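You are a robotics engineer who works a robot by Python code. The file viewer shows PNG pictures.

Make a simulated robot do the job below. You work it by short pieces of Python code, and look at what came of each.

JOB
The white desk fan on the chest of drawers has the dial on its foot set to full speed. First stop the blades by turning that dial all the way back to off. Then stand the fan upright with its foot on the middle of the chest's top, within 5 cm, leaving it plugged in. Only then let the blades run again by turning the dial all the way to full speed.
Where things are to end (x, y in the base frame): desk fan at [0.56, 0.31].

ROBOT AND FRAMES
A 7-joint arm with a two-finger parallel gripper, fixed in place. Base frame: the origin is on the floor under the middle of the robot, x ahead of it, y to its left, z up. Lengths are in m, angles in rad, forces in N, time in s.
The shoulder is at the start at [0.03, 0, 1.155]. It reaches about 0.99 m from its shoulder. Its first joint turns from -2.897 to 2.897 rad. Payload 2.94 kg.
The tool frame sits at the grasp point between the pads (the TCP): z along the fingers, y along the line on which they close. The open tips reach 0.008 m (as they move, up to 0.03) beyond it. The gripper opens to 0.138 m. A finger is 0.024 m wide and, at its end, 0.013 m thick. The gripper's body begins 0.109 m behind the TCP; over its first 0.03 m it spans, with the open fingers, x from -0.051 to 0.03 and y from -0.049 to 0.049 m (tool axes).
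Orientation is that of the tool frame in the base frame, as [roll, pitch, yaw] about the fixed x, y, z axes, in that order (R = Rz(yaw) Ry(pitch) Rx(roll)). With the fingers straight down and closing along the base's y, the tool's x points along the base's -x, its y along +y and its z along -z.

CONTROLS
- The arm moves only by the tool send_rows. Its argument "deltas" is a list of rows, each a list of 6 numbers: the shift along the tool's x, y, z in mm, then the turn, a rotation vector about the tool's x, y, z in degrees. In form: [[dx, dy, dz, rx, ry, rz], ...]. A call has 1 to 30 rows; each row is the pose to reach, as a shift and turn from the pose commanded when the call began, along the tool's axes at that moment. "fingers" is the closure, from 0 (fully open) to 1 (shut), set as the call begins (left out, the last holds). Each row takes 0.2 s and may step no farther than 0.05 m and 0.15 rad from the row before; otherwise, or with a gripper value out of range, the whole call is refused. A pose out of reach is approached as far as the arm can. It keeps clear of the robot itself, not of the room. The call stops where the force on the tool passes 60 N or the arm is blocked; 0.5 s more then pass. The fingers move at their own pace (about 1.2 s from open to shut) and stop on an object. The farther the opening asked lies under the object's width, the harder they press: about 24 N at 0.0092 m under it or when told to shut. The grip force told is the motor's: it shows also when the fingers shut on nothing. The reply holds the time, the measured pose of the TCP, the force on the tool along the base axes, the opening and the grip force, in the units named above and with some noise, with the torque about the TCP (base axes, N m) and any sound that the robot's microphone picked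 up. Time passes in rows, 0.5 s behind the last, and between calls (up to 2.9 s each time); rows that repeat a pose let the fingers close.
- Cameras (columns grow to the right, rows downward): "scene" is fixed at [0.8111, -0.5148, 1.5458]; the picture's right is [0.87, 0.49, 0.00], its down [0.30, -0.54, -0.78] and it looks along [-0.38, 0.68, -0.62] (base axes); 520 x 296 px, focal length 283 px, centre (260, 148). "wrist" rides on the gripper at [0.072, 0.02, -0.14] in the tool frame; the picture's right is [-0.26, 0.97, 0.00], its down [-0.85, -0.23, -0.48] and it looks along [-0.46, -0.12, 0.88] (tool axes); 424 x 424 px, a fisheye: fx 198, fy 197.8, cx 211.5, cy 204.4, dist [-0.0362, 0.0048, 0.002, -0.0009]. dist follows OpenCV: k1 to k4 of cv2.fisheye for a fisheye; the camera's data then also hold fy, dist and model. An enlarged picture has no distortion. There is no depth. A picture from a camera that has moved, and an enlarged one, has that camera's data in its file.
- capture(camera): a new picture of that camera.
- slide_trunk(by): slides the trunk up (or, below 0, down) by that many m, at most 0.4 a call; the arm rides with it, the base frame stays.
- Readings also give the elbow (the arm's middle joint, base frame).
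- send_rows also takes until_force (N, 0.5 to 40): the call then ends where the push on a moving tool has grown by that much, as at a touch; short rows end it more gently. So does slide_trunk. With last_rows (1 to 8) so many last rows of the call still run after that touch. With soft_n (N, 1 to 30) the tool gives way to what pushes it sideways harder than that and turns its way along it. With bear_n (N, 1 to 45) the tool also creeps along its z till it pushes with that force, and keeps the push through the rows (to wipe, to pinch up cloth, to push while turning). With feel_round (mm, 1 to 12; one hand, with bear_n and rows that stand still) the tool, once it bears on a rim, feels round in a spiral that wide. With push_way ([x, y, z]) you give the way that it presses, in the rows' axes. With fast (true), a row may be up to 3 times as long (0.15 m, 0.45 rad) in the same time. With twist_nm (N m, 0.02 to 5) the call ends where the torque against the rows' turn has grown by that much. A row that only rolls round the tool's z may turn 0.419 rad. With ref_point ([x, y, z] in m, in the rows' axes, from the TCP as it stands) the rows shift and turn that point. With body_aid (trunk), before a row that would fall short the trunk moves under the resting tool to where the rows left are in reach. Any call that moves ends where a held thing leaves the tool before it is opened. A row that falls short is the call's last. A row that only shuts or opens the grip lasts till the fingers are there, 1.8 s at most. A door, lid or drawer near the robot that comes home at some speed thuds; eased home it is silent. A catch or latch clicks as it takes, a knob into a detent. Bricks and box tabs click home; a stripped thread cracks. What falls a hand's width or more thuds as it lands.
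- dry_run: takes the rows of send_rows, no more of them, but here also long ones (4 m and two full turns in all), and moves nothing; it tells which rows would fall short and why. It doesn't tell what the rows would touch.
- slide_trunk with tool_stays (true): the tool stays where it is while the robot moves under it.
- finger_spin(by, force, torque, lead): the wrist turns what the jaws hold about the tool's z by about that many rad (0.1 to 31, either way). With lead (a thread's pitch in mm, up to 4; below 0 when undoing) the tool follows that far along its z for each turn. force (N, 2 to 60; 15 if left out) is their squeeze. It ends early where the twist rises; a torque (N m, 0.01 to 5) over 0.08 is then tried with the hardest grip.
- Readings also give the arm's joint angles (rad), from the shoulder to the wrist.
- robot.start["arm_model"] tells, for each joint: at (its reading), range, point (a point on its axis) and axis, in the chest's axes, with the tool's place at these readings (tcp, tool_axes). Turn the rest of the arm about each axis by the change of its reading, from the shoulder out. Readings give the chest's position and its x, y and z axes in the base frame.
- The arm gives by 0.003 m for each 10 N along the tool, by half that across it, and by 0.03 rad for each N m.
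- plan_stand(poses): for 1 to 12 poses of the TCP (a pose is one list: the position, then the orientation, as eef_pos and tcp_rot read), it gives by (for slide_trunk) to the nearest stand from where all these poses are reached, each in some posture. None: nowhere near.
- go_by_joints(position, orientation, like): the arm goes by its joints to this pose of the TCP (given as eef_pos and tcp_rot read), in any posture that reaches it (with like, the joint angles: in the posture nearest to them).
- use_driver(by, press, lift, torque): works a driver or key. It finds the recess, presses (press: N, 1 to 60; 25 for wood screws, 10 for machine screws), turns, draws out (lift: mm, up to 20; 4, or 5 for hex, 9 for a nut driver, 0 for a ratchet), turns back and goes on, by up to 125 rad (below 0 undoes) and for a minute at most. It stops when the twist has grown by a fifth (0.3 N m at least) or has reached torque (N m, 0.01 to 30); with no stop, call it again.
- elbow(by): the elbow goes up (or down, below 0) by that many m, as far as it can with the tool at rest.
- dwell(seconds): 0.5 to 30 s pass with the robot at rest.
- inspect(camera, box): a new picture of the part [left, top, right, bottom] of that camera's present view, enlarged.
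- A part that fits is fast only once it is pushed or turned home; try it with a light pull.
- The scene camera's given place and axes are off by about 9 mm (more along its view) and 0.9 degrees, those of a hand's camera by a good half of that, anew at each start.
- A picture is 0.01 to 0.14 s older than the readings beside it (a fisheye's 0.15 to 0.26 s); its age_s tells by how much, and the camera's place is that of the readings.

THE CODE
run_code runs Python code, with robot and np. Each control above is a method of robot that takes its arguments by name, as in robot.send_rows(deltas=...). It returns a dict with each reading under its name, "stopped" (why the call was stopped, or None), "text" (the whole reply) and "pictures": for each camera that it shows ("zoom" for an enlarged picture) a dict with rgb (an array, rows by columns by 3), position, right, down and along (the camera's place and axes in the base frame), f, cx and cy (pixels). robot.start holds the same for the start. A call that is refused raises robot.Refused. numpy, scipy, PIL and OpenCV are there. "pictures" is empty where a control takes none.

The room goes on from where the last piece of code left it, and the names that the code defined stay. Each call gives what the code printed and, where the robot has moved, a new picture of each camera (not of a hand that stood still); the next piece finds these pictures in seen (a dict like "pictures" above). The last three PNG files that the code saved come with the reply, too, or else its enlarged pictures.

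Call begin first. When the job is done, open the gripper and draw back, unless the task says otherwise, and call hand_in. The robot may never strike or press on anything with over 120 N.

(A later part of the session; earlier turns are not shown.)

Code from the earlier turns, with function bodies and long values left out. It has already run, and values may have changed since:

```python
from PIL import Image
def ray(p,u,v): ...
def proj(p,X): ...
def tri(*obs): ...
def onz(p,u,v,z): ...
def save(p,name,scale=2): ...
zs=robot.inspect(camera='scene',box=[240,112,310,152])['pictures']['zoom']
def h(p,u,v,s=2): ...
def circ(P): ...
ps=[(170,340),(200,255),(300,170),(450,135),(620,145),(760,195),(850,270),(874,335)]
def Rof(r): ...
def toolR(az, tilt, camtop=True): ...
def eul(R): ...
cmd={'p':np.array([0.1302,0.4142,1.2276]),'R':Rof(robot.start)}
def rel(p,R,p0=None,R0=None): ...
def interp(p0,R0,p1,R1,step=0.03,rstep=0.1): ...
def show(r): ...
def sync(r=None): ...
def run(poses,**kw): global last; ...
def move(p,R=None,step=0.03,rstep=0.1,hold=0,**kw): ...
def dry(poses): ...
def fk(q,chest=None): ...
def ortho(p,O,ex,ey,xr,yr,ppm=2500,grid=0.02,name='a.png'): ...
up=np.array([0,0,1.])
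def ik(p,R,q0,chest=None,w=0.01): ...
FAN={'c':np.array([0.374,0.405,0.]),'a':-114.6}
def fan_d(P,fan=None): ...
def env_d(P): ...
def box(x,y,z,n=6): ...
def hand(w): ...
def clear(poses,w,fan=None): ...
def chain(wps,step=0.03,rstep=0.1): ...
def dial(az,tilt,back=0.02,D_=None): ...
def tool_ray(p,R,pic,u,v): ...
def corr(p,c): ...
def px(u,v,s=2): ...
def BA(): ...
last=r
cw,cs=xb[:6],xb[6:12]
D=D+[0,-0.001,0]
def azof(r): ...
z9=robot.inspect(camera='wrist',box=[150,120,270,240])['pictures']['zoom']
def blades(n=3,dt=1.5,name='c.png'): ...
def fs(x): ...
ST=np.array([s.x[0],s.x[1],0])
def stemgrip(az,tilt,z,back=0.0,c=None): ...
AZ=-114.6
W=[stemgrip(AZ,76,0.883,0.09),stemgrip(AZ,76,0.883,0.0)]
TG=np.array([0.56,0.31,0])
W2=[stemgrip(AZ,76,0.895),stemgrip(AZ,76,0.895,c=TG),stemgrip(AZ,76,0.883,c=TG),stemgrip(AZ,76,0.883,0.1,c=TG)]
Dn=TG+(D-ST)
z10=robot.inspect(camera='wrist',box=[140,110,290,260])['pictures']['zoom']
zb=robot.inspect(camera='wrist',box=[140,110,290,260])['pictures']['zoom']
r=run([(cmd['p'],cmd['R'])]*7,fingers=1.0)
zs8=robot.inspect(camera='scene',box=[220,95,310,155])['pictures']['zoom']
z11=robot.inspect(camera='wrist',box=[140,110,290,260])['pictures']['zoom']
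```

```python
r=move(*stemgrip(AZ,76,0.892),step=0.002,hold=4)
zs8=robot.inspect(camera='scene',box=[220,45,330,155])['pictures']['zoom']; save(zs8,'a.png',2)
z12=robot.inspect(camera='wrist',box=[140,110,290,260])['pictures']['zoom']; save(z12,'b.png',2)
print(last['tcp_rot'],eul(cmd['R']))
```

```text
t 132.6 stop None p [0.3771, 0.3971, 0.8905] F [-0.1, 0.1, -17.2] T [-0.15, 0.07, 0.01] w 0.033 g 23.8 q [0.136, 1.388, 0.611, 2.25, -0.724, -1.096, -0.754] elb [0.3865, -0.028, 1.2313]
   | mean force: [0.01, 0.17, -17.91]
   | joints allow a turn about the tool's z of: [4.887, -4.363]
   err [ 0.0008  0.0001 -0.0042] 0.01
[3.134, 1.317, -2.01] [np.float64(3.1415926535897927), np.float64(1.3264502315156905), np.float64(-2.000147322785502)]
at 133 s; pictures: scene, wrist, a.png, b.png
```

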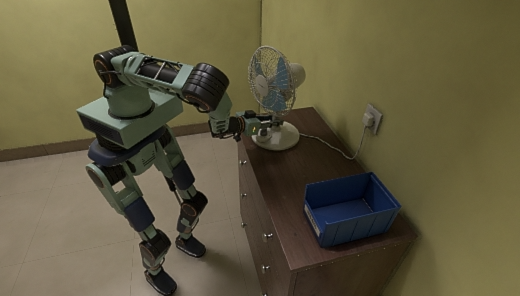

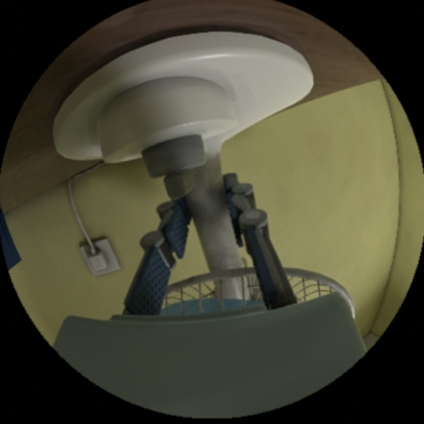

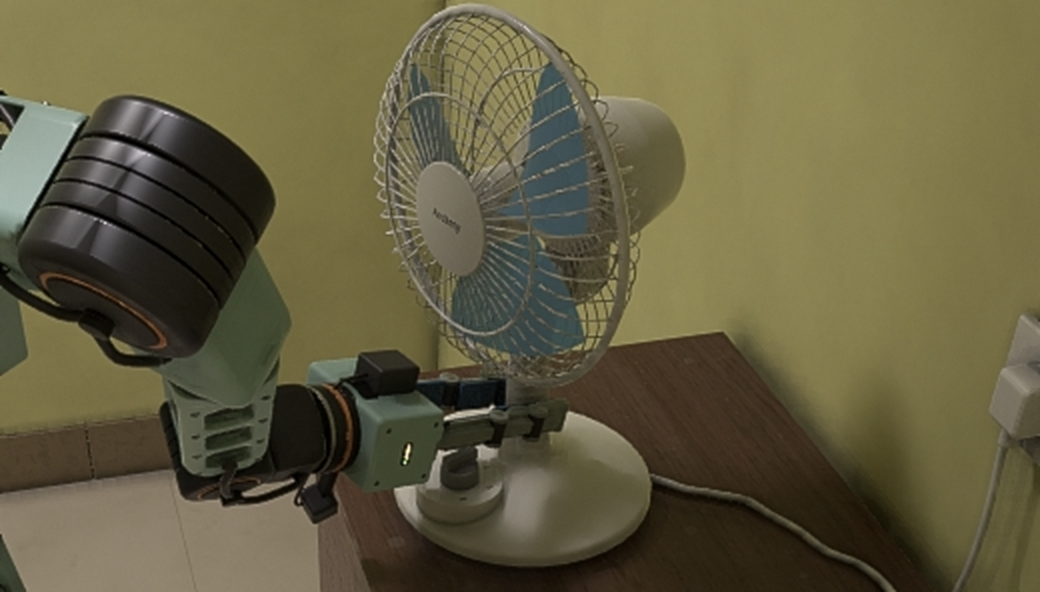

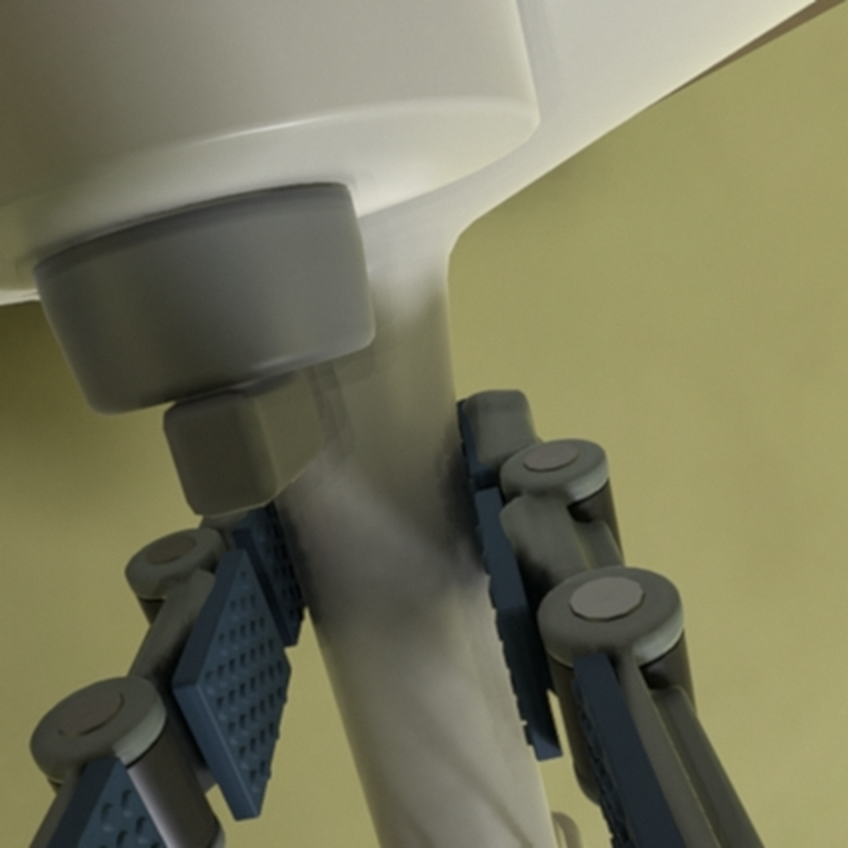

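```python
r=move(*stemgrip(AZ,76.3,0.895),step=0.002)
M=(ST+TG)/2
p0,R0=cmd['p'].copy(),cmd['R']; p1,_=stemgrip(AZ,76.3,0.895,c=M)
def ease(p0,p1,R,n): return [(p0+(p1-p0)*(1-np.cos(np.pi*i/n))/2,R) for i in range(1,n+1)]
r=run(ease(p0,p1,R0,22)+[(p1,R0)]*3,until_force=10)
zs8=robot.inspect(camera='scene',box=[240,95,390,195])['pictures']['zoom']; save(zs8,'a.png',2)
z12=robot.inspect(camera='wrist',box=[140,110,290,260])['pictures']['zoom']; save(z12,'b.png',1.5)
```

```text
t 133.6 stop None p [0.3775, 0.3974, 0.8954] F [-0.2, 0.4, -19.2] T [-0.17, 0.14, 0.01] w 0.033 g 23.5 q [0.14, 1.384, 0.614, 2.258, -0.73, -1.105, -0.756] elb [0.3856, -0.0326, 1.2327]
   | joints allow a turn about the tool's z of: [4.887, -4.363]
   err [ 0.0012  0.0004 -0.0022] 0.0044
t 140.1 stop None p [0.4654, 0.3473, 0.8973] F [-1.4, -0.1, -17.4] T [-0.15, 0.11, 0.06] w 0.033 g 23.5 q [0.291, 1.328, 0.583, 2.089, -0.984, -0.904, -0.489] elb [0.374, -0.0867, 1.262]
   | mean force: [-1.01, -0.01, -17.99]
   | joints allow a turn about the tool's z of: [5.236, -4.363]
   err [-0.0005 -0.0014 -0.0003] 0.009
at 140 s; pictures: scene, wrist, a.png, b.png
```

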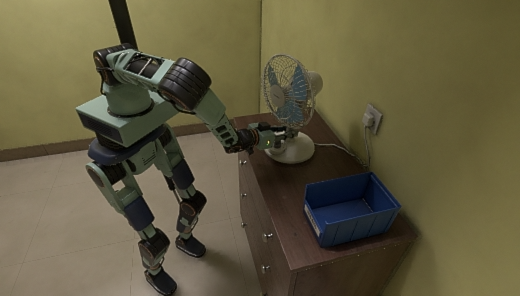

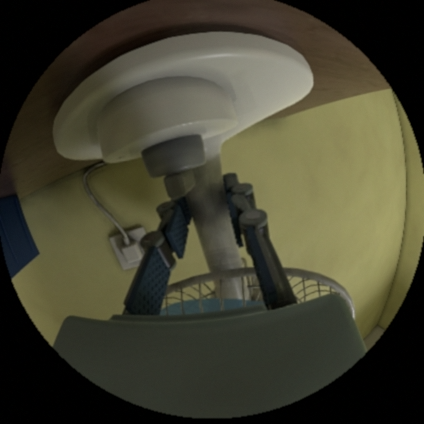

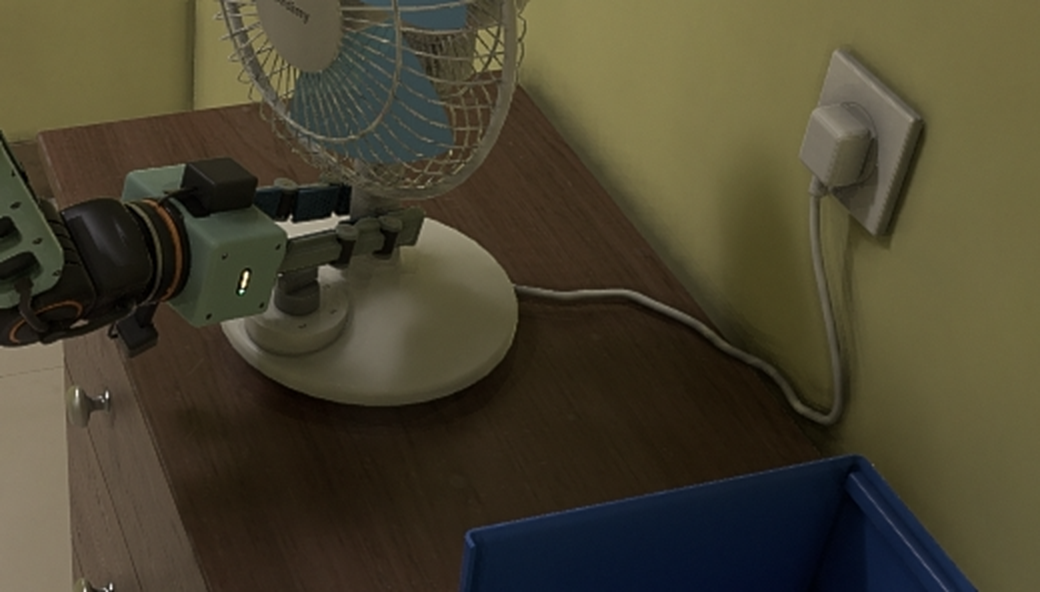

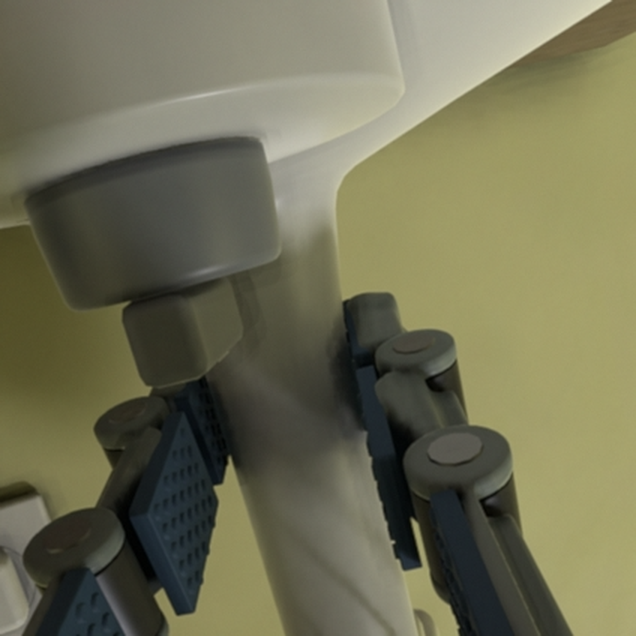

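```python
p0,R0=cmd['p'].copy(),cmd['R']; p1,_=stemgrip(AZ,76.3,0.893,c=TG)
r=run(ease(p0,p1,R0,22)+[(p1,R0)]*3,until_force=8)
zs8=robot.inspect(camera='scene',box=[255,95,405,205])['pictures']['zoom']; save(zs8,'a.png',2)
z12=robot.inspect(camera='wrist',box=[140,110,290,260])['pictures']['zoom']; save(z12,'b.png',1.5)
```

```text
t 145.9 stop None p [0.5551, 0.3, 0.8955] F [-1.0, -0.5, -17.4] T [-0.16, 0.1, 0.11] w 0.033 g 23.6 q [0.356, 1.316, 0.555, 1.855, -1.267, -0.808, -0.152] elb [0.371, -0.1082, 1.2586]
   | mean force: [-0.66, 0.11, -17.88]
   | joints allow a turn about the tool's z of: [3.316, -4.189]
   err [-0.0005 -0.0003 -0.0001] 0.0064
at 146 s; pictures: scene, wrist, a.png, b.png
```

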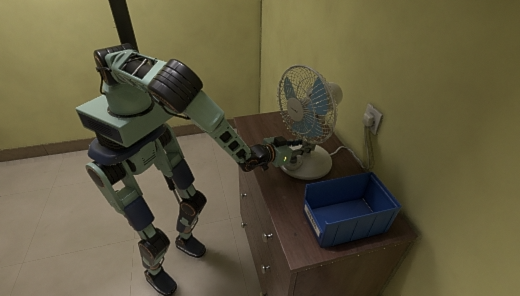

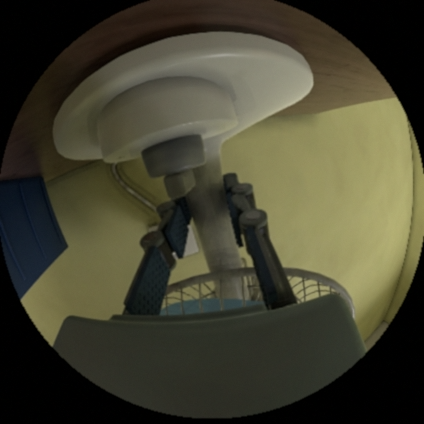

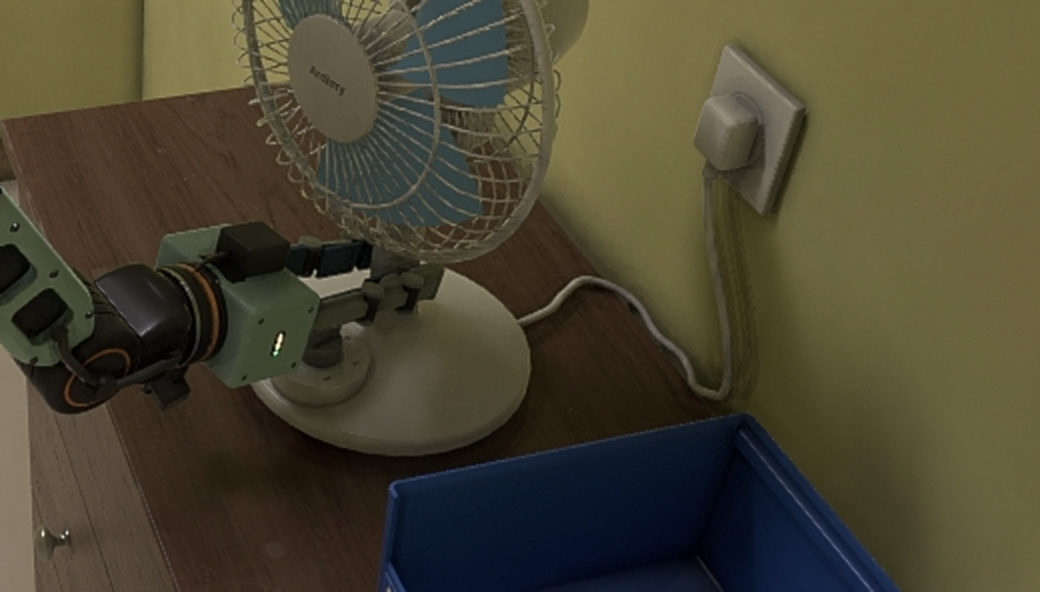

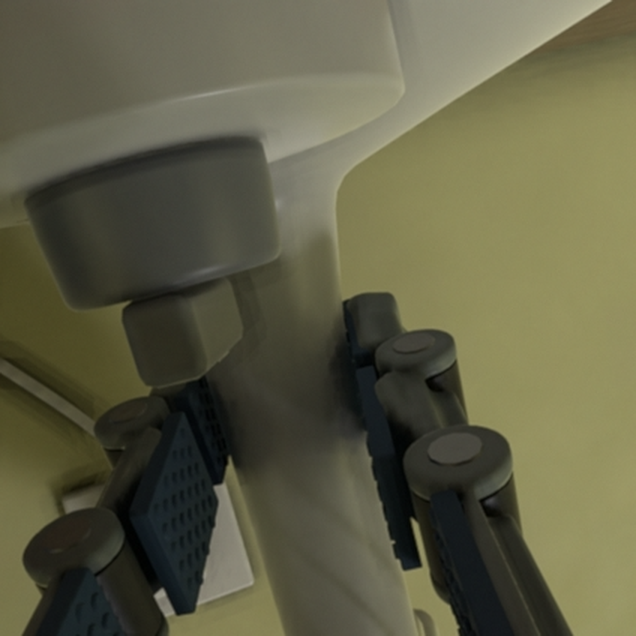

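```python
r=move(*stemgrip(AZ,76,0.882,c=TG),step=0.001,until_force=15)
r=robot.dwell(seconds=1); last=r; show(r)
```

```text
t 148.3 stop None p [0.555, 0.2991, 0.886] F [-0.9, -1.0, -12.9] T [-0.19, 0.17, 0.11] w 0.033 g 23.9 q [0.347, 1.333, 0.546, 1.834, -1.279, -0.805, -0.14] elb [0.3718, -0.1036, 1.2566]
   | joints allow a turn about the tool's z of: [3.316, -4.189]
   err [-0.0006 -0.0012  0.0013] 0.0075
t 149.3 stop None p [0.5548, 0.2991, 0.886] F [0.7, -1.0, -12.9] T [-0.06, 0.15, 0.26] w 0.033 g 23.6 q [0.349, 1.335, 0.546, 1.834, -1.279, -0.806, -0.141] elb [0.3706, -0.1045, 1.2544]
   | mean force: [0.42, -0.37, -12.6]
at 149 s; pictures: scene, wrist
```

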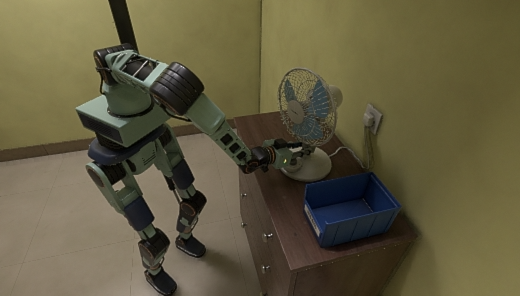

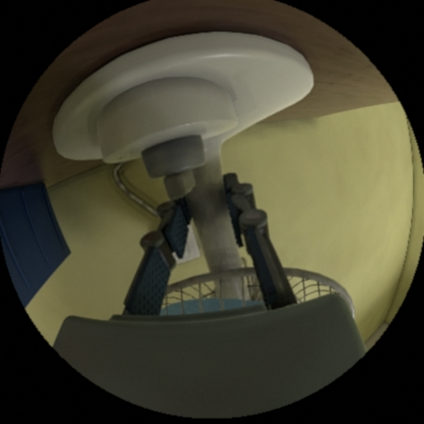

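```python
for i in range(4):
    r=move(cmd['p']+[0,0,-0.001],step=0.0005,hold=3)
    if r['contact_force'][2]>-2.5: break
```

```text
t 150.6 stop None p [0.5545, 0.299, 0.886] F [1.8, -0.2, -9.0] T [-0.14, 0.07, 0.08] w 0.033 g 23.8 q [0.349, 1.337, 0.546, 1.834, -1.278, -0.808, -0.145] elb [0.3714, -0.1066, 1.2545]
   | mean force: [1.53, -0.16, -8.51]
   | joints allow a turn about the tool's z of: [6.283, -4.189]
   err [-0.0011 -0.0013  0.0023] 0.0056
t 151.9 stop None p [0.5544, 0.3003, 0.8864] F [0.6, -0.3, -6.5] T [0.02, 0.26, 0.41] w 0.033 g 23.6 q [0.349, 1.339, 0.546, 1.836, -1.274, -0.81, -0.15] elb [0.3714, -0.1066, 1.2545]
   | mean force: [0.67, -0.2, -8.06]
   | joints allow a turn about the tool's z of: [3.316, -4.189]
   err [-0.0012  0.      0.0037] 0.0022
t 153.2 stop None p [0.5543, 0.3003, 0.8864] F [1.0, 0.6, -3.9] T [0.07, 0.17, 0.1] w 0.033 g 24.1 q [0.349, 1.34, 0.546, 1.834, -1.274, -0.813, -0.152] elb [0.3737, -0.1073, 1.2564]
   | mean force: [1.56, 0.26, -4.47]
   | joints allow a turn about the tool's z of: [6.283, -4.189]
   err [-0.0013  0.      0.0047] 0.0047
t 154.5 stop None p [0.5543, 0.3002, 0.8863] F [1.2, 2.0, -0.6] T [0.13, 0.26, 0.46] w 0.033 g 24.1 q [0.349, 1.342, 0.546, 1.833, -1.278, -0.815, -0.15] elb [0.373, -0.1062, 1.2547]
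   | mean force: [1.37, 3.06, -1.09]
   | joints allow a turn about the tool's z of: [6.283, -4.189]
   err [-0.0013 -0.0001  0.0056] 0.0059
at 155 s; pictures: scene, wrist
```

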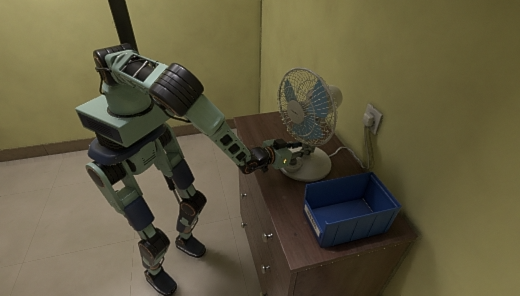

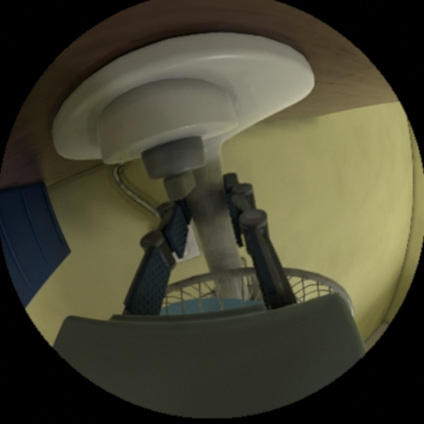

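```python
r=run([(cmd['p'],cmd['R'])]*3,fingers=0.58)
r=move(*stemgrip(AZ,76,0.884,0.0,c=TG),step=0.002,hold=1)
r=move(*stemgrip(AZ,76,0.884,0.10,c=TG),step=0.006,hold=1,until_force=4)
zs8=robot.inspect(camera='scene',box=[255,95,405,205])['pictures']['zoom']; save(zs8,'a.png',2)
```

```text
t 156.9 stop None p [0.5556, 0.2997, 0.8861] F [-0.8, 0.2, 0.5] T [0.0, -0.02, 0.0] w 0.0574 g 0.0 q [0.347, 1.346, 0.545, 1.829, -1.278, -0.817, -0.15] elb [0.3719, -0.1048, 1.2501]
   | mean force: [0.25, 0.15, -1.03]
   | joints allow a turn about the tool's z of: [6.283, -4.189]
   err [ 0.     -0.0006  0.0054] 0.005
t 158.1 stop None p [0.5554, 0.2995, 0.8877] F [0.4, -0.2, 0.0] T [0.04, 0.0, -0.01] w 0.0574 g 0.0 q [0.349, 1.34, 0.546, 1.833, -1.276, -0.815, -0.15] elb [0.3749, -0.1012, 1.253]
   | joints allow a turn about the tool's z of: [3.316, -4.189]
   err [-0.0002 -0.0008  0.001 ] 0.0077
t 162.6 stop None p [0.5142, 0.2112, 0.9124] F [0.8, -0.5, -0.2] T [0.01, 0.05, -0.02] w 0.0574 g 0.1 q [0.524, 1.218, 0.461, 2.018, -1.426, -0.909, -0.117] elb [0.3389, -0.1604, 1.2954]
   | joints allow a turn about the tool's z of: [3.142, -2.967]
   err [-0.001  -0.0009  0.0015] 0.0077
at 163 s; pictures: scene, wrist, a.png
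```

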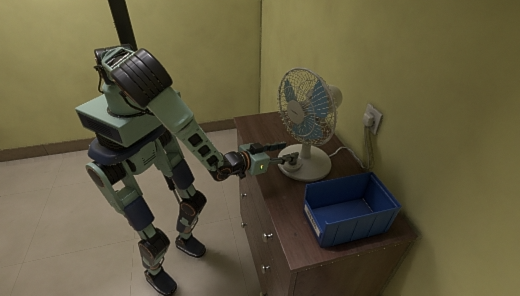

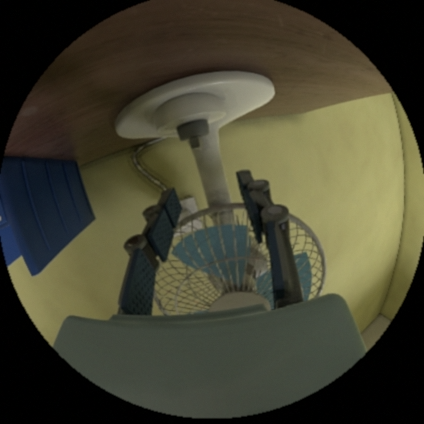

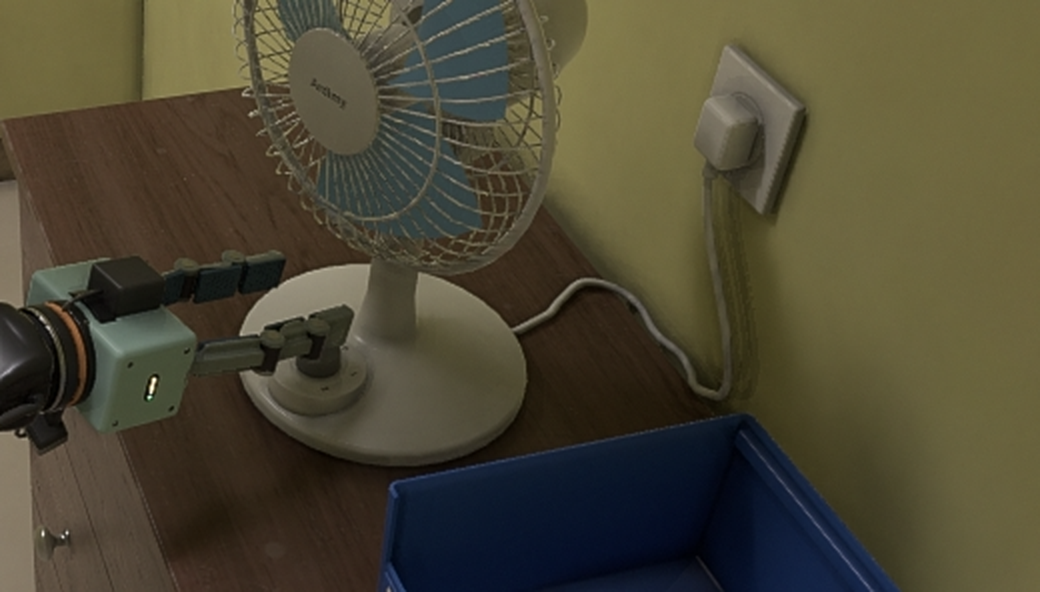

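```python
shift=np.array([0.5543-0.3776,0.3002-0.3962,0]); D_old=D.copy()
D=D_old+shift; FAN['c']=ST+shift; Dh=D+[0,0,0.012]
W=[dial(-115,55,0.06,Dh)]; clear(chain(W,0.005,0.03),0.05)
r=run(chain(W,0.01,0.05)+[W[-1]],fingers=0.65)
z13=robot.inspect(camera='wrist',box=[150,120,270,240])['pictures']['zoom']; save(z13,'b.png',2)
zs13=robot.inspect(camera='scene',box=[270,140,340,185])['pictures']['zoom']; save(zs13,'c.png',2)
a=np.radians(-115+90); ortho(corr(z13,cw),[D[0],D[1],0],[np.cos(a),np.sin(a),0],up,(-0.05,0.05),(0.81,0.9),ppm=8000,grid=0.005,name='a.png');
```

```text
{'cage': 0.027, 'motor': 0.135, 'stem': 0.061, 'foot': 0.051, 'ped': 0.037, 'knob': 0.025, 'top': 0.054, 'bin': 0.112, 'wall': 0.261}
t 164.7 stop None p [0.5095, 0.2034, 0.9037] F [-0.5, -0.4, -0.4] T [0.02, 0.01, 0.03] w 0.049 g 0.0 q [0.4, 0.963, 0.45, 2.108, -1.299, -0.572, 0.014] elb [0.3215, -0.1078, 1.3807]
   | joints allow a turn about the tool's z of: [6.283, -3.142]
   err [-0.0006 -0.0021  0.0011] 0.004
at 165 s; pictures: scene, wrist, b.png, c.png, a.png
```

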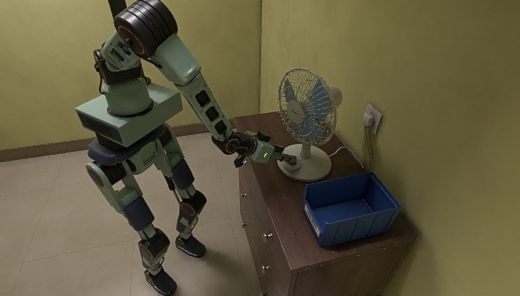

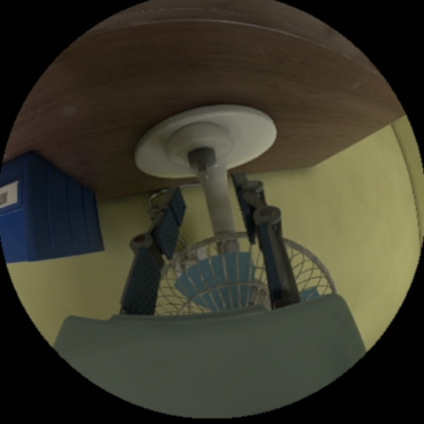

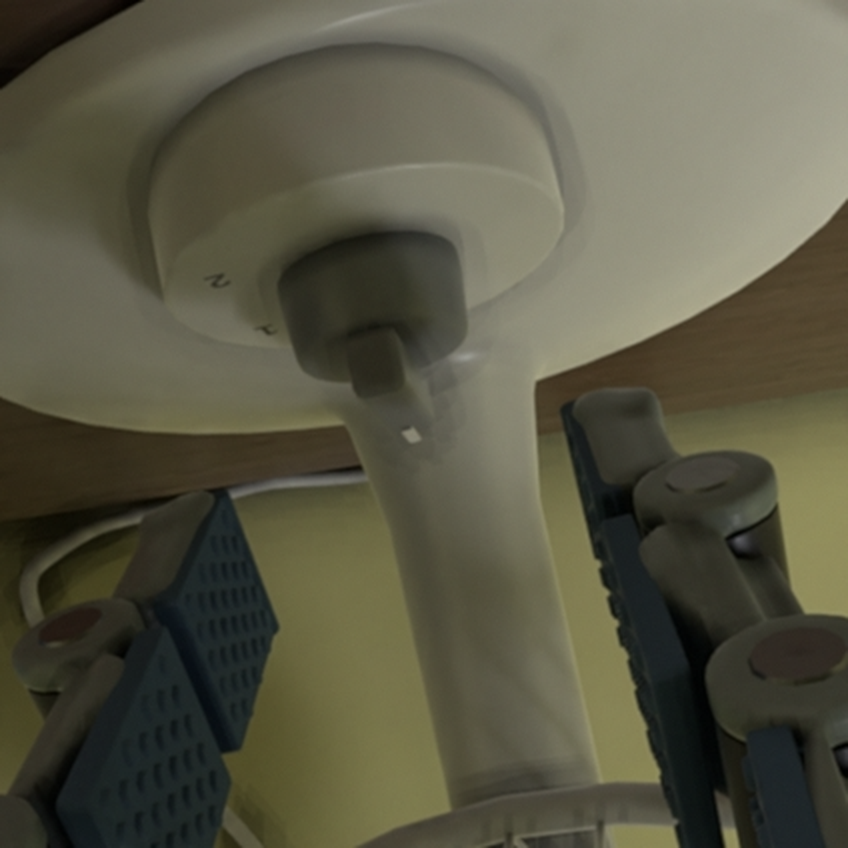

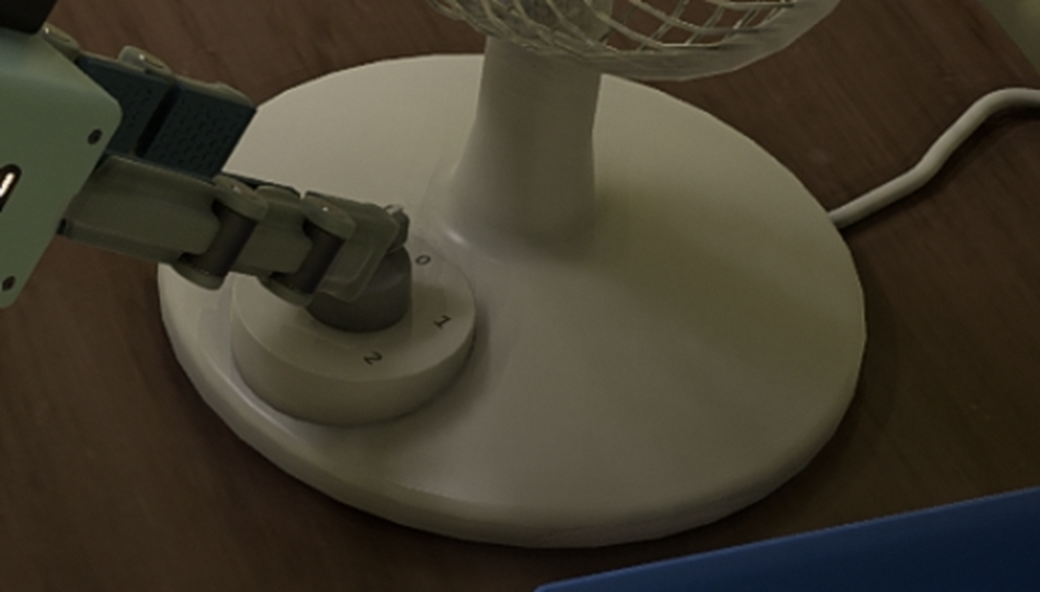

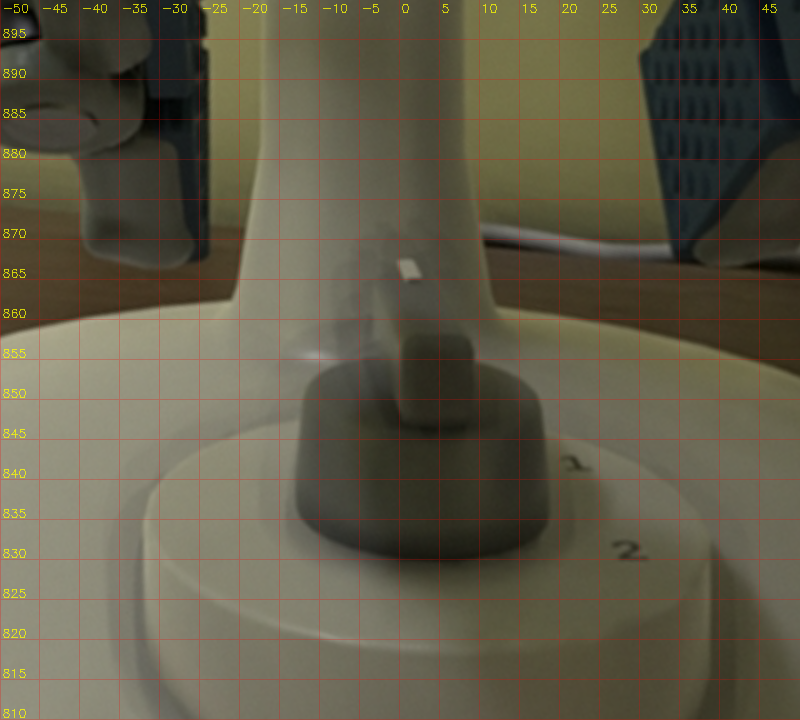

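```python
n2=tri((corr(z13,cw),*px(217,281)),(corr(zs13,cs),*px(373,359))); n1=tri((corr(z13,cw),*px(265,330)),(corr(zs13,cs),*px(442,322)))
o2=tri((corr(z9,cw),*px(238,277)),(corr(zs,cs),*px(360,395))); o1=tri((corr(z9,cw),*px(286,327)),(corr(zs,cs),*px(433,362)))
print(n2,n1,o2,o1,n2[0]-o2[0],n1[0]-o1[0])
print('foot',circ([onz(corr(zs13,cs),*px(*q),0.812) for q in [(160,275),(300,75),(450,55),(650,85),(800,175),(863,300)]]))
print('foot old',circ([onz(corr(zs,cs),*px(*q),0.812) for q in ps]))
D=D+np.array([0.906,-0.42,0])*0.0022; Dh=D+[0,0,0.012]; print(D)
W=[dial(-105,55,0.045,Dh),dial(-91,55,0.04,Dh)]
clear(chain(W+[dial(-91,55,0.013)]),0.05)
dry(chain(W+[dial(-91,55,0.013)]+[dial(a,55,0.013) for a in (-110,-130,-155)],0.03,0.1))
r=run(chain(W,0.015,0.05)+[W[-1]])
z14=robot.inspect(camera='wrist',box=[150,130,270,250])['pictures']['zoom']
a=np.radians(-91+90); ortho(corr(z14,cw),[D[0],D[1],0],[np.cos(a),np.sin(a),0],up,(-0.05,0.05),(0.81,0.9),ppm=8000,grid=0.005,name='a.png');
```

```text
(array([0.5478, 0.2253, 0.8365]), [0.0016, 0.0016]) (array([0.5586, 0.2492, 0.8364]), [0.0015, 0.0015]) (array([0.3695, 0.3248, 0.8365]), [0.0001, 0.0001]) (array([0.3801, 0.349 , 0.8364]), [0.0, 0.0]) [ 0.1784 -0.0995  0.    ] [ 0.1785 -0.0998 -0.0001]
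foot (array([0.5577, 0.3059]), np.float64(0.10458322989952218))
foot old (array([0.3798, 0.408 ]), np.float64(0.10472133507682634))
[0.5329 0.2491 0.8562]
{'cage': 0.041, 'motor': 0.148, 'stem': 0.023, 'foot': 0.012, 'ped': 0.0, 'knob': 0.008, 'top': 0.035, 'bin': 0.052, 'wall': 0.224}
every row is in reach
t 167.1 stop None p [0.5333, 0.2148, 0.8908] F [0.2, 0.3, 0.0] T [0.0, 0.01, -0.04] w 0.049 g 0.0 q [0.234, 1.063, 0.284, 1.695, -2.07, -0.834, 0.586] elb [0.3532, -0.0658, 1.3468]
   | joints allow a turn about the tool's z of: [2.443, -4.014]
   err [ 0.001  -0.0015 -0.0003] 0.0044
at 167 s; pictures: scene, wrist, a.png
```

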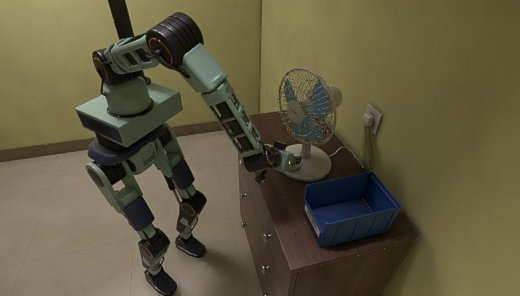

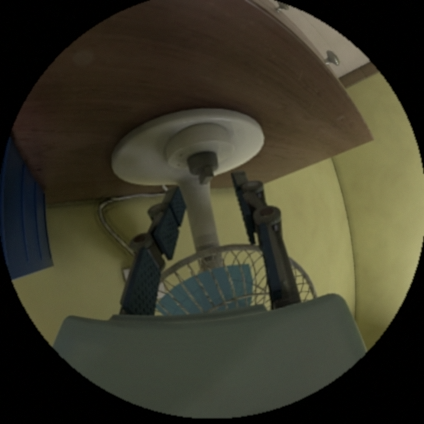

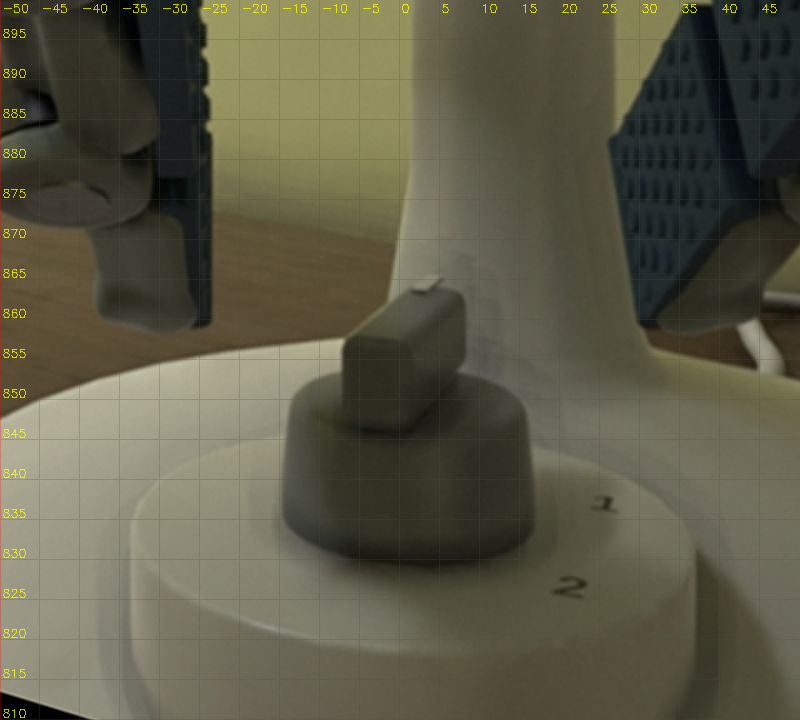

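```python
D=np.array([0.5335,0.2490,0.8565]); Dh=D+[0,0,0.012]
r=move(*dial(-91,55,0.013),step=0.004,hold=1,until_force=4)
assert not r['stopped']
r=run([(cmd['p'],cmd['R'])]*5,fingers=0.84)
assert 0.027<r['gripper_width']<0.034 and np.linalg.norm(r['contact_force'])<7
z15=robot.inspect(camera='wrist',box=[150,130,270,250])['pictures']['zoom']; save(z15,'c.png',1.5)
r=run([dial(a,55,0.013) for a in np.linspace(-91,-121,13)[1:]],twist_nm=0.35)
z8=robot.inspect(camera='wrist',box=[150,130,270,250])['pictures']['zoom']; save(z8,'b.png',1.5)
```

```text
t 169.3 stop None p [0.5333, 0.2377, 0.8644] F [-0.3, 0.0, 0.1] T [-0.01, 0.0, -0.02] w 0.049 g 0.1 q [0.199, 1.134, 0.297, 1.653, -2.037, -0.792, 0.559] elb [0.3659, -0.0576, 1.3189]
   | joints allow a turn about the tool's z of: [2.443, -4.014]
   err [-0.     -0.0007  0.0004] 0.0041
t 170.9 stop None p [0.533, 0.2367, 0.8639] F [-2.9, 0.4, 0.5] T [-0.01, 0.05, 0.07] w 0.0312 g 20.7 q [0.199, 1.134, 0.297, 1.653, -2.037, -0.794, 0.56] elb [0.3659, -0.0576, 1.3189]
   | mean force: [-1.44, 0.1, 0.09]
   | joints allow a turn about the tool's z of: [2.443, -4.014]
   err [-0.0003 -0.0017 -0.0001] 0.004
t 173.7 stop None p [0.5261, 0.2395, 0.8637] F [-1.2, 0.5, -0.1] T [-0.02, 0.03, 0.02] w 0.0312 g 21.2 q [0.335, 1.1, 0.499, 2.059, -0.908, -0.559, -0.298] elb [0.351, -0.0947, 1.3375]
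   | joints allow a turn about the tool's z of: [5.934, -4.363]
   err [-0.0019 -0.0004 -0.0003] 0.0076
at 174 s; pictures: scene, wrist, c.png, b.png
```

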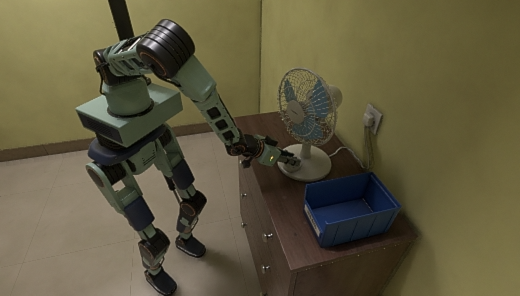

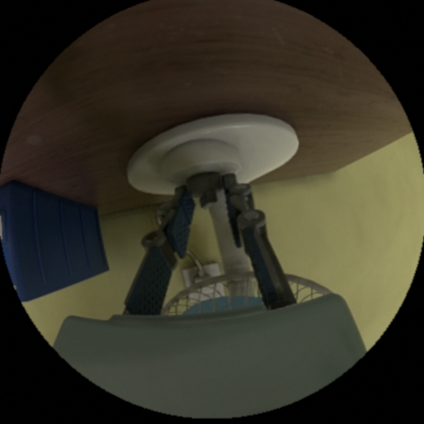

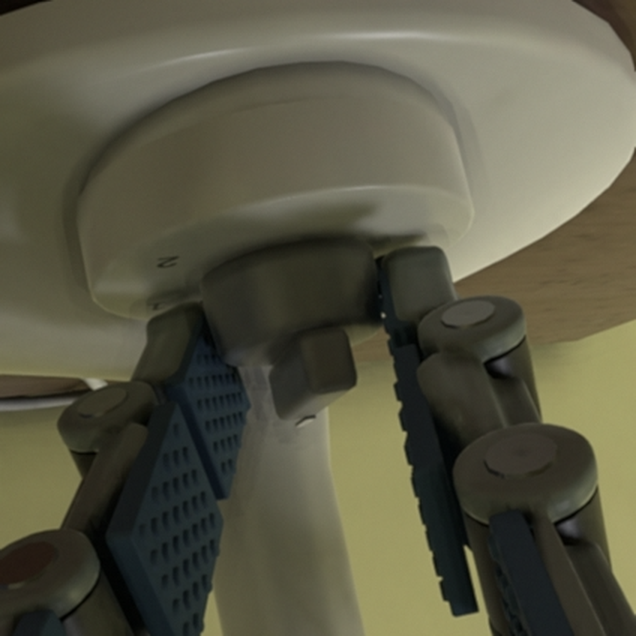

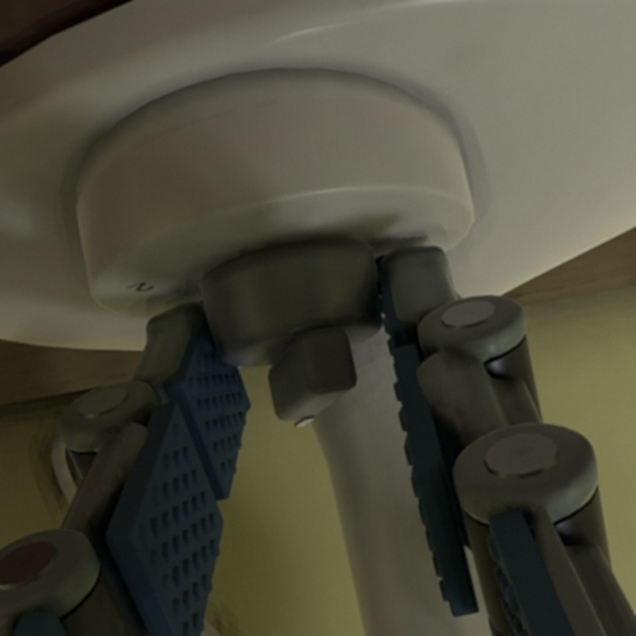

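```python
r=run([dial(a,55,0.013) for a in np.linspace(-121,-151,13)[1:]],twist_nm=0.35)
assert not r['stopped']
r=run([(cmd['p'],cmd['R'])]*3,fingers=0.65)
W=[dial(a,55,0.04,Dh) for a in (-149,-135,-120,-105,-91)]
clear(chain(W,0.005,0.03),0.05); d=dry(chain(W,0.015,0.06))
assert 'every row' in d['text']
r=run(chain(W,0.015,0.06)+[W[-1]])
z14=robot.inspect(camera='wrist',box=[150,130,270,250])['pictures']['zoom']
a=np.radians(-91+90); ortho(corr(z14,cw),[D[0],D[1],0],[np.cos(a),np.sin(a),0],up,(-0.05,0.05),(0.81,0.9),ppm=8000,grid=0.005,name='a.png');
```

```text
t 176.3 stop None p [0.5227, 0.2426, 0.8633] F [-2.1, -1.0, -0.4] T [-0.06, 0.09, -0.01] w 0.0312 g 21.4 q [0.023, 1.068, 0.445, 2.232, -0.01, -1.014, -0.485] elb [0.3618, 0.0065, 1.3453]
   | joints allow a turn about the tool's z of: [4.887, -4.887]
   | heard: click
   err [-0.0015 -0.0012 -0.0007] 0.0068
t 177.4 stop None p [0.5228, 0.243, 0.8651] F [-1.3, 0.2, 0.1] T [0.01, -0.01, 0.01] w 0.0486 g 0.0 q [0.026, 1.066, 0.443, 2.234, -0.012, -1.011, -0.485] elb [0.3578, 0.0048, 1.3479]
   | mean force: [-0.23, 0.26, -1.02]
   | joints allow a turn about the tool's z of: [4.887, -4.887]
   err [-0.0014 -0.0008  0.0011] 0.0049
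{'cage': 0.033, 'motor': 0.14, 'stem': 0.015, 'foot': 0.015, 'ped': 0.0, 'knob': 0.005, 'top': 0.038, 'bin': 0.054, 'wall': 0.237}
every row is in reach
t 183.0 stop None p [0.5329, 0.2155, 0.8916] F [0.5, 0.0, -1.2] T [0.03, 0.02, 0.01] w 0.0486 g 0.0 q [0.307, 1.079, 0.382, 1.698, -2.159, -0.773, 0.635] elb [0.351, -0.0898, 1.3415]
   | joints allow a turn about the tool's z of: [2.443, -4.014]
   err [-0.     -0.0007  0.0002] 0.0033
at 183 s; pictures: scene, wrist, a.png
```

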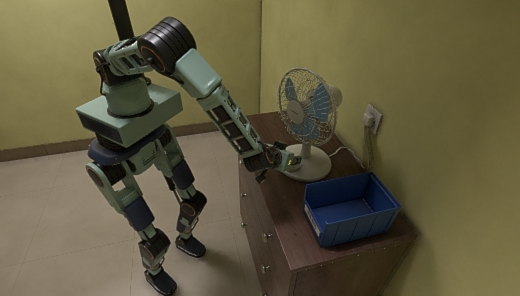

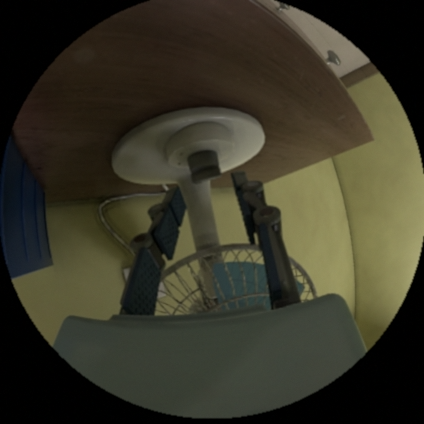

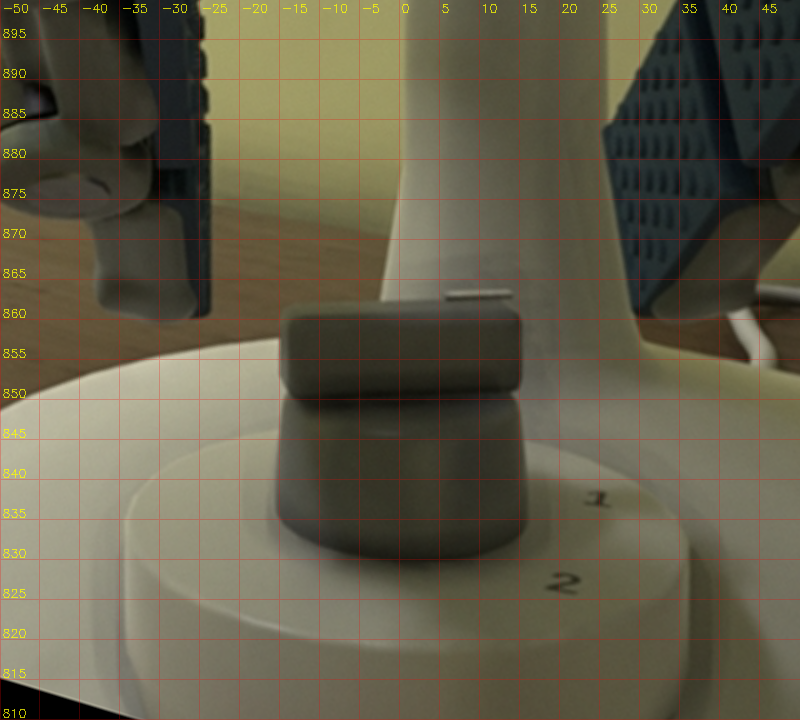

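```python
r=move(*dial(-91,55,0.013),step=0.004,hold=1,until_force=4)
assert not r['stopped']
r=run([(cmd['p'],cmd['R'])]*5,fingers=0.84)
assert 0.027<r['gripper_width']<0.034 and np.linalg.norm(r['contact_force'])<7
r=run([dial(a,55,0.013) for a in np.linspace(-91,-145,23)[1:]],twist_nm=0.35)
assert not r['stopped']
r=run([dial(a,55,0.013) for a in np.linspace(-145,-156,12)[1:]],twist_nm=0.15)
print(azof(r))
z8=robot.inspect(camera='wrist',box=[150,130,270,250])['pictures']['zoom']; save(z8,'b.png',1.5)
```

```text
t 187.7 stop None p [0.533, 0.238, 0.8632] F [1.0, -0.3, -0.4] T [0.03, 0.0, 0.0] w 0.0486 g 0.1 q [0.281, 1.161, 0.408, 1.66, -2.143, -0.717, 0.609] elb [0.3664, -0.0838, 1.3159]
   | joints allow a turn about the tool's z of: [2.443, -4.014]
   err [-0.0003 -0.0004 -0.0008] 0.0043
t 189.5 stop None p [0.5331, 0.2378, 0.8636] F [-0.5, -0.1, 0.1] T [0.0, 0.01, 0.01] w 0.0307 g 23.9 q [0.281, 1.159, 0.408, 1.66, -2.143, -0.716, 0.607] elb [0.3664, -0.0838, 1.3159]
   | mean force: [-0.14, -0.06, -0.07]
   | joints allow a turn about the tool's z of: [2.443, -4.014]
   err [-0.0002 -0.0006 -0.0004] 0.0032
t 194.6 stop None p [0.5257, 0.2414, 0.8652] F [-0.4, 0.0, 3.5] T [0.09, -0.03, 0.02] w 0.0307 g 23.4 q [0.175, 1.112, 0.527, 2.217, -0.141, -0.925, -0.604] elb [0.3629, -0.0393, 1.3356]
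   | joints allow a turn about the tool's z of: [5.061, -4.712]
   err [ 0.0009 -0.0015  0.0012] 0.0051
t 196.7 stop stopped in row 8: the torque grew by the amount asked; the commanded pose is now the measured one p [0.5247, 0.2425, 0.8652] F [-0.1, 1.6, 0.9] T [0.06, -0.04, 0.0] w 0.0307 g 23.9 q [0.122, 1.119, 0.539, 2.229, -0.003, -1.012, -0.602] elb [0.3685, -0.0246, 1.3315]
   | joints allow a turn about the tool's z of: [4.887, -4.712]
   | heard: click
   | stopped in row 8: the torque grew by the amount asked; the commanded pose is now the measured one
   err [ 0.0009 -0.0022  0.0012] 0.0924
   (synced)
-150.8615560678481
at 197 s; pictures: scene, wrist, b.png
```

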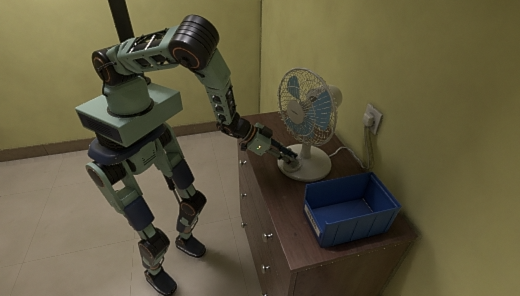

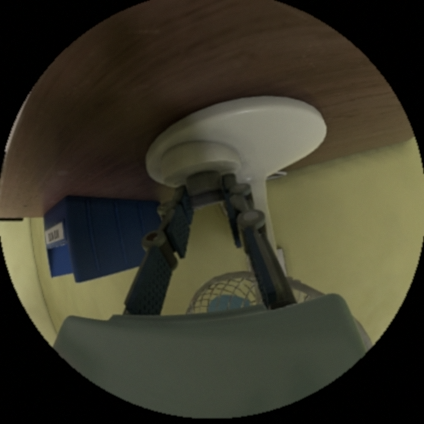

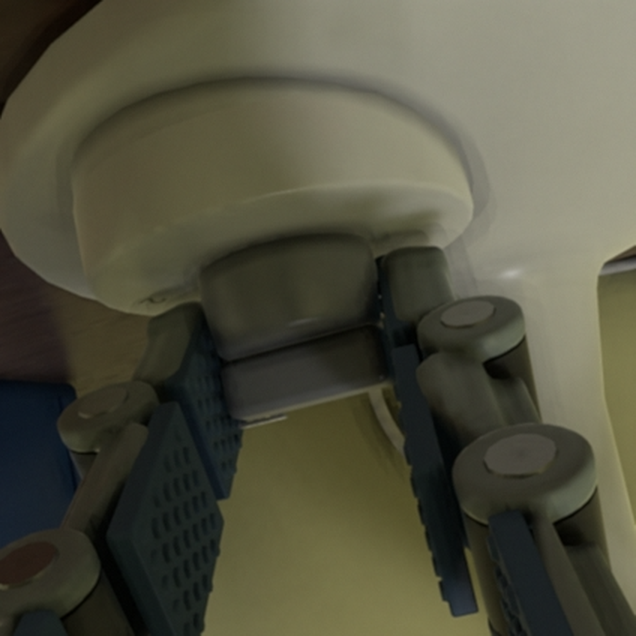

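```python
r=run([(cmd['p'],cmd['R'])]*3,fingers=0.65)
W=[dial(-150,55,0.06,Dh),((0.43,0.18,0.95),toolR(-145,30,False)),((0.34,0.13,1.05),toolR(-145,0,False))]
clear(chain(W,0.005,0.03),0.05); clear([(np.array(W[-1][0]),W[-1][1])],0.138); d=dry(chain(W,0.02,0.08))
assert 'every row' in d['text']
r=run(chain(W[:1],0.008,0.05))
r=run(chain(W[1:],0.02,0.08))
r=run([(cmd['p'],cmd['R'])]*3,fingers=0.0)
zs20=robot.inspect(camera='scene',box=[270,140,340,185])['pictures']['zoom']; save(zs20,'a.png',2)
zs21=robot.inspect(camera='scene',box=[250,55,430,260])['pictures']['zoom']; save(zs21,'b.png',2)
ims=[]
for i in range(4):
    ims.append(robot.inspect(camera='scene',box=[270,62,350,150])['pictures']['zoom']['rgb'][:,120:400]); rr=robot.dwell(seconds=0.7)
im=np.hstack(ims); Image.fromarray(im).resize((int(im.shape[1]*1.4),int(im.shape[0]*1.4))).save('c.png'); print(rr['text'])
```

```text
t 200.4 stop None p [0.5247, 0.2425, 0.8653] F [-0.2, -0.1, 0.0] T [-0.01, 0.0, -0.01] w 0.0482 g 0.0 q [0.122, 1.119, 0.539, 2.229, -0.003, -1.012, -0.604] elb [0.3685, -0.0246, 1.3315]
   | mean force: [0.16, -0.23, 0.24]
   | joints allow a turn about the tool's z of: [4.887, -4.712]
   err [0.     0.     0.0001] 0.0
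{'cage': 0.034, 'motor': 0.141, 'stem': 0.016, 'foot': 0.017, 'ped': 0.002, 'knob': 0.004, 'top': 0.04, 'bin': 0.144, 'wall': 0.238}
{'cage': 0.127, 'motor': 0.235, 'stem': 0.258, 'foot': 0.272, 'ped': 0.274, 'knob': 0.269, 'top': 0.239, 'bin': 0.26, 'wall': 0.432}
every row is in reach
t 202.6 stop None p [0.4917, 0.2273, 0.9019] F [-0.6, 0.2, -0.7] T [0.03, -0.01, 0.0] w 0.0482 g 0.0 q [0.169, 1.0, 0.562, 2.391, -0.002, -1.047, -0.583] elb [0.3467, -0.0347, 1.3703]
   | joints allow a turn about the tool's z of: [5.061, -4.887]
   err [ 0.0008  0.0029 -0.001 ] 0.0052
t 206.2 stop None p [0.341, 0.1306, 1.0504] F [0.2, -0.1, 0.1] T [0.0, 0.04, -0.01] w 0.0482 g 0.0 q [-0.583, 0.108, -0.19, 2.288, 0.024, 0.744, -0.234] elb [0.0947, 0.0351, 1.5561]
   | joints allow a turn about the tool's z of: [3.316, -2.793]
   err [0.001  0.0006 0.0004] 0.0046
t 208.0 stop None p [0.341, 0.1307, 1.0503] F [-0.2, -0.4, -0.2] T [0.02, 0.04, 0.0] w 0.1382 g 0.0 q [-0.581, 0.108, -0.19, 2.286, 0.026, 0.745, -0.236] elb [0.0947, 0.0351, 1.5561]
   | mean force: [-0.02, 0.01, -0.04]
   | joints allow a turn about the tool's z of: [3.316, -2.793]
   err [0.001  0.0007 0.0003] 0.0046
t: 214.2
eef_pos: [0.341, 0.1307, 1.0503]
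tcp_rot: [-3.139, 0.003, -2.533]
contact_force: [0.1, 1.0, -0.4]
mean force: [0.41, -0.01, 0.09]
ft_torque: [-0.04, -0.01, -0.04]
gripper_width: 0.1382
grasp_force: 0.1
joint angles: [-0.581, 0.108, -0.19, 2.286, 0.026, 0.745, -0.236]
elbow: [0.0947, 0.0351, 1.5561]
trunk travel left (down, up): [-0.421, 0.033]
chest position: [0.0011, -0.0006, 1.2006]
chest axes: [[1.0, 0.0, 0.0], [0.0, 1.0, 0.0], [0.0, 0.0, 1.0]]
at 214 s; pictures: scene, wrist, a.png, b.png, c.png
```

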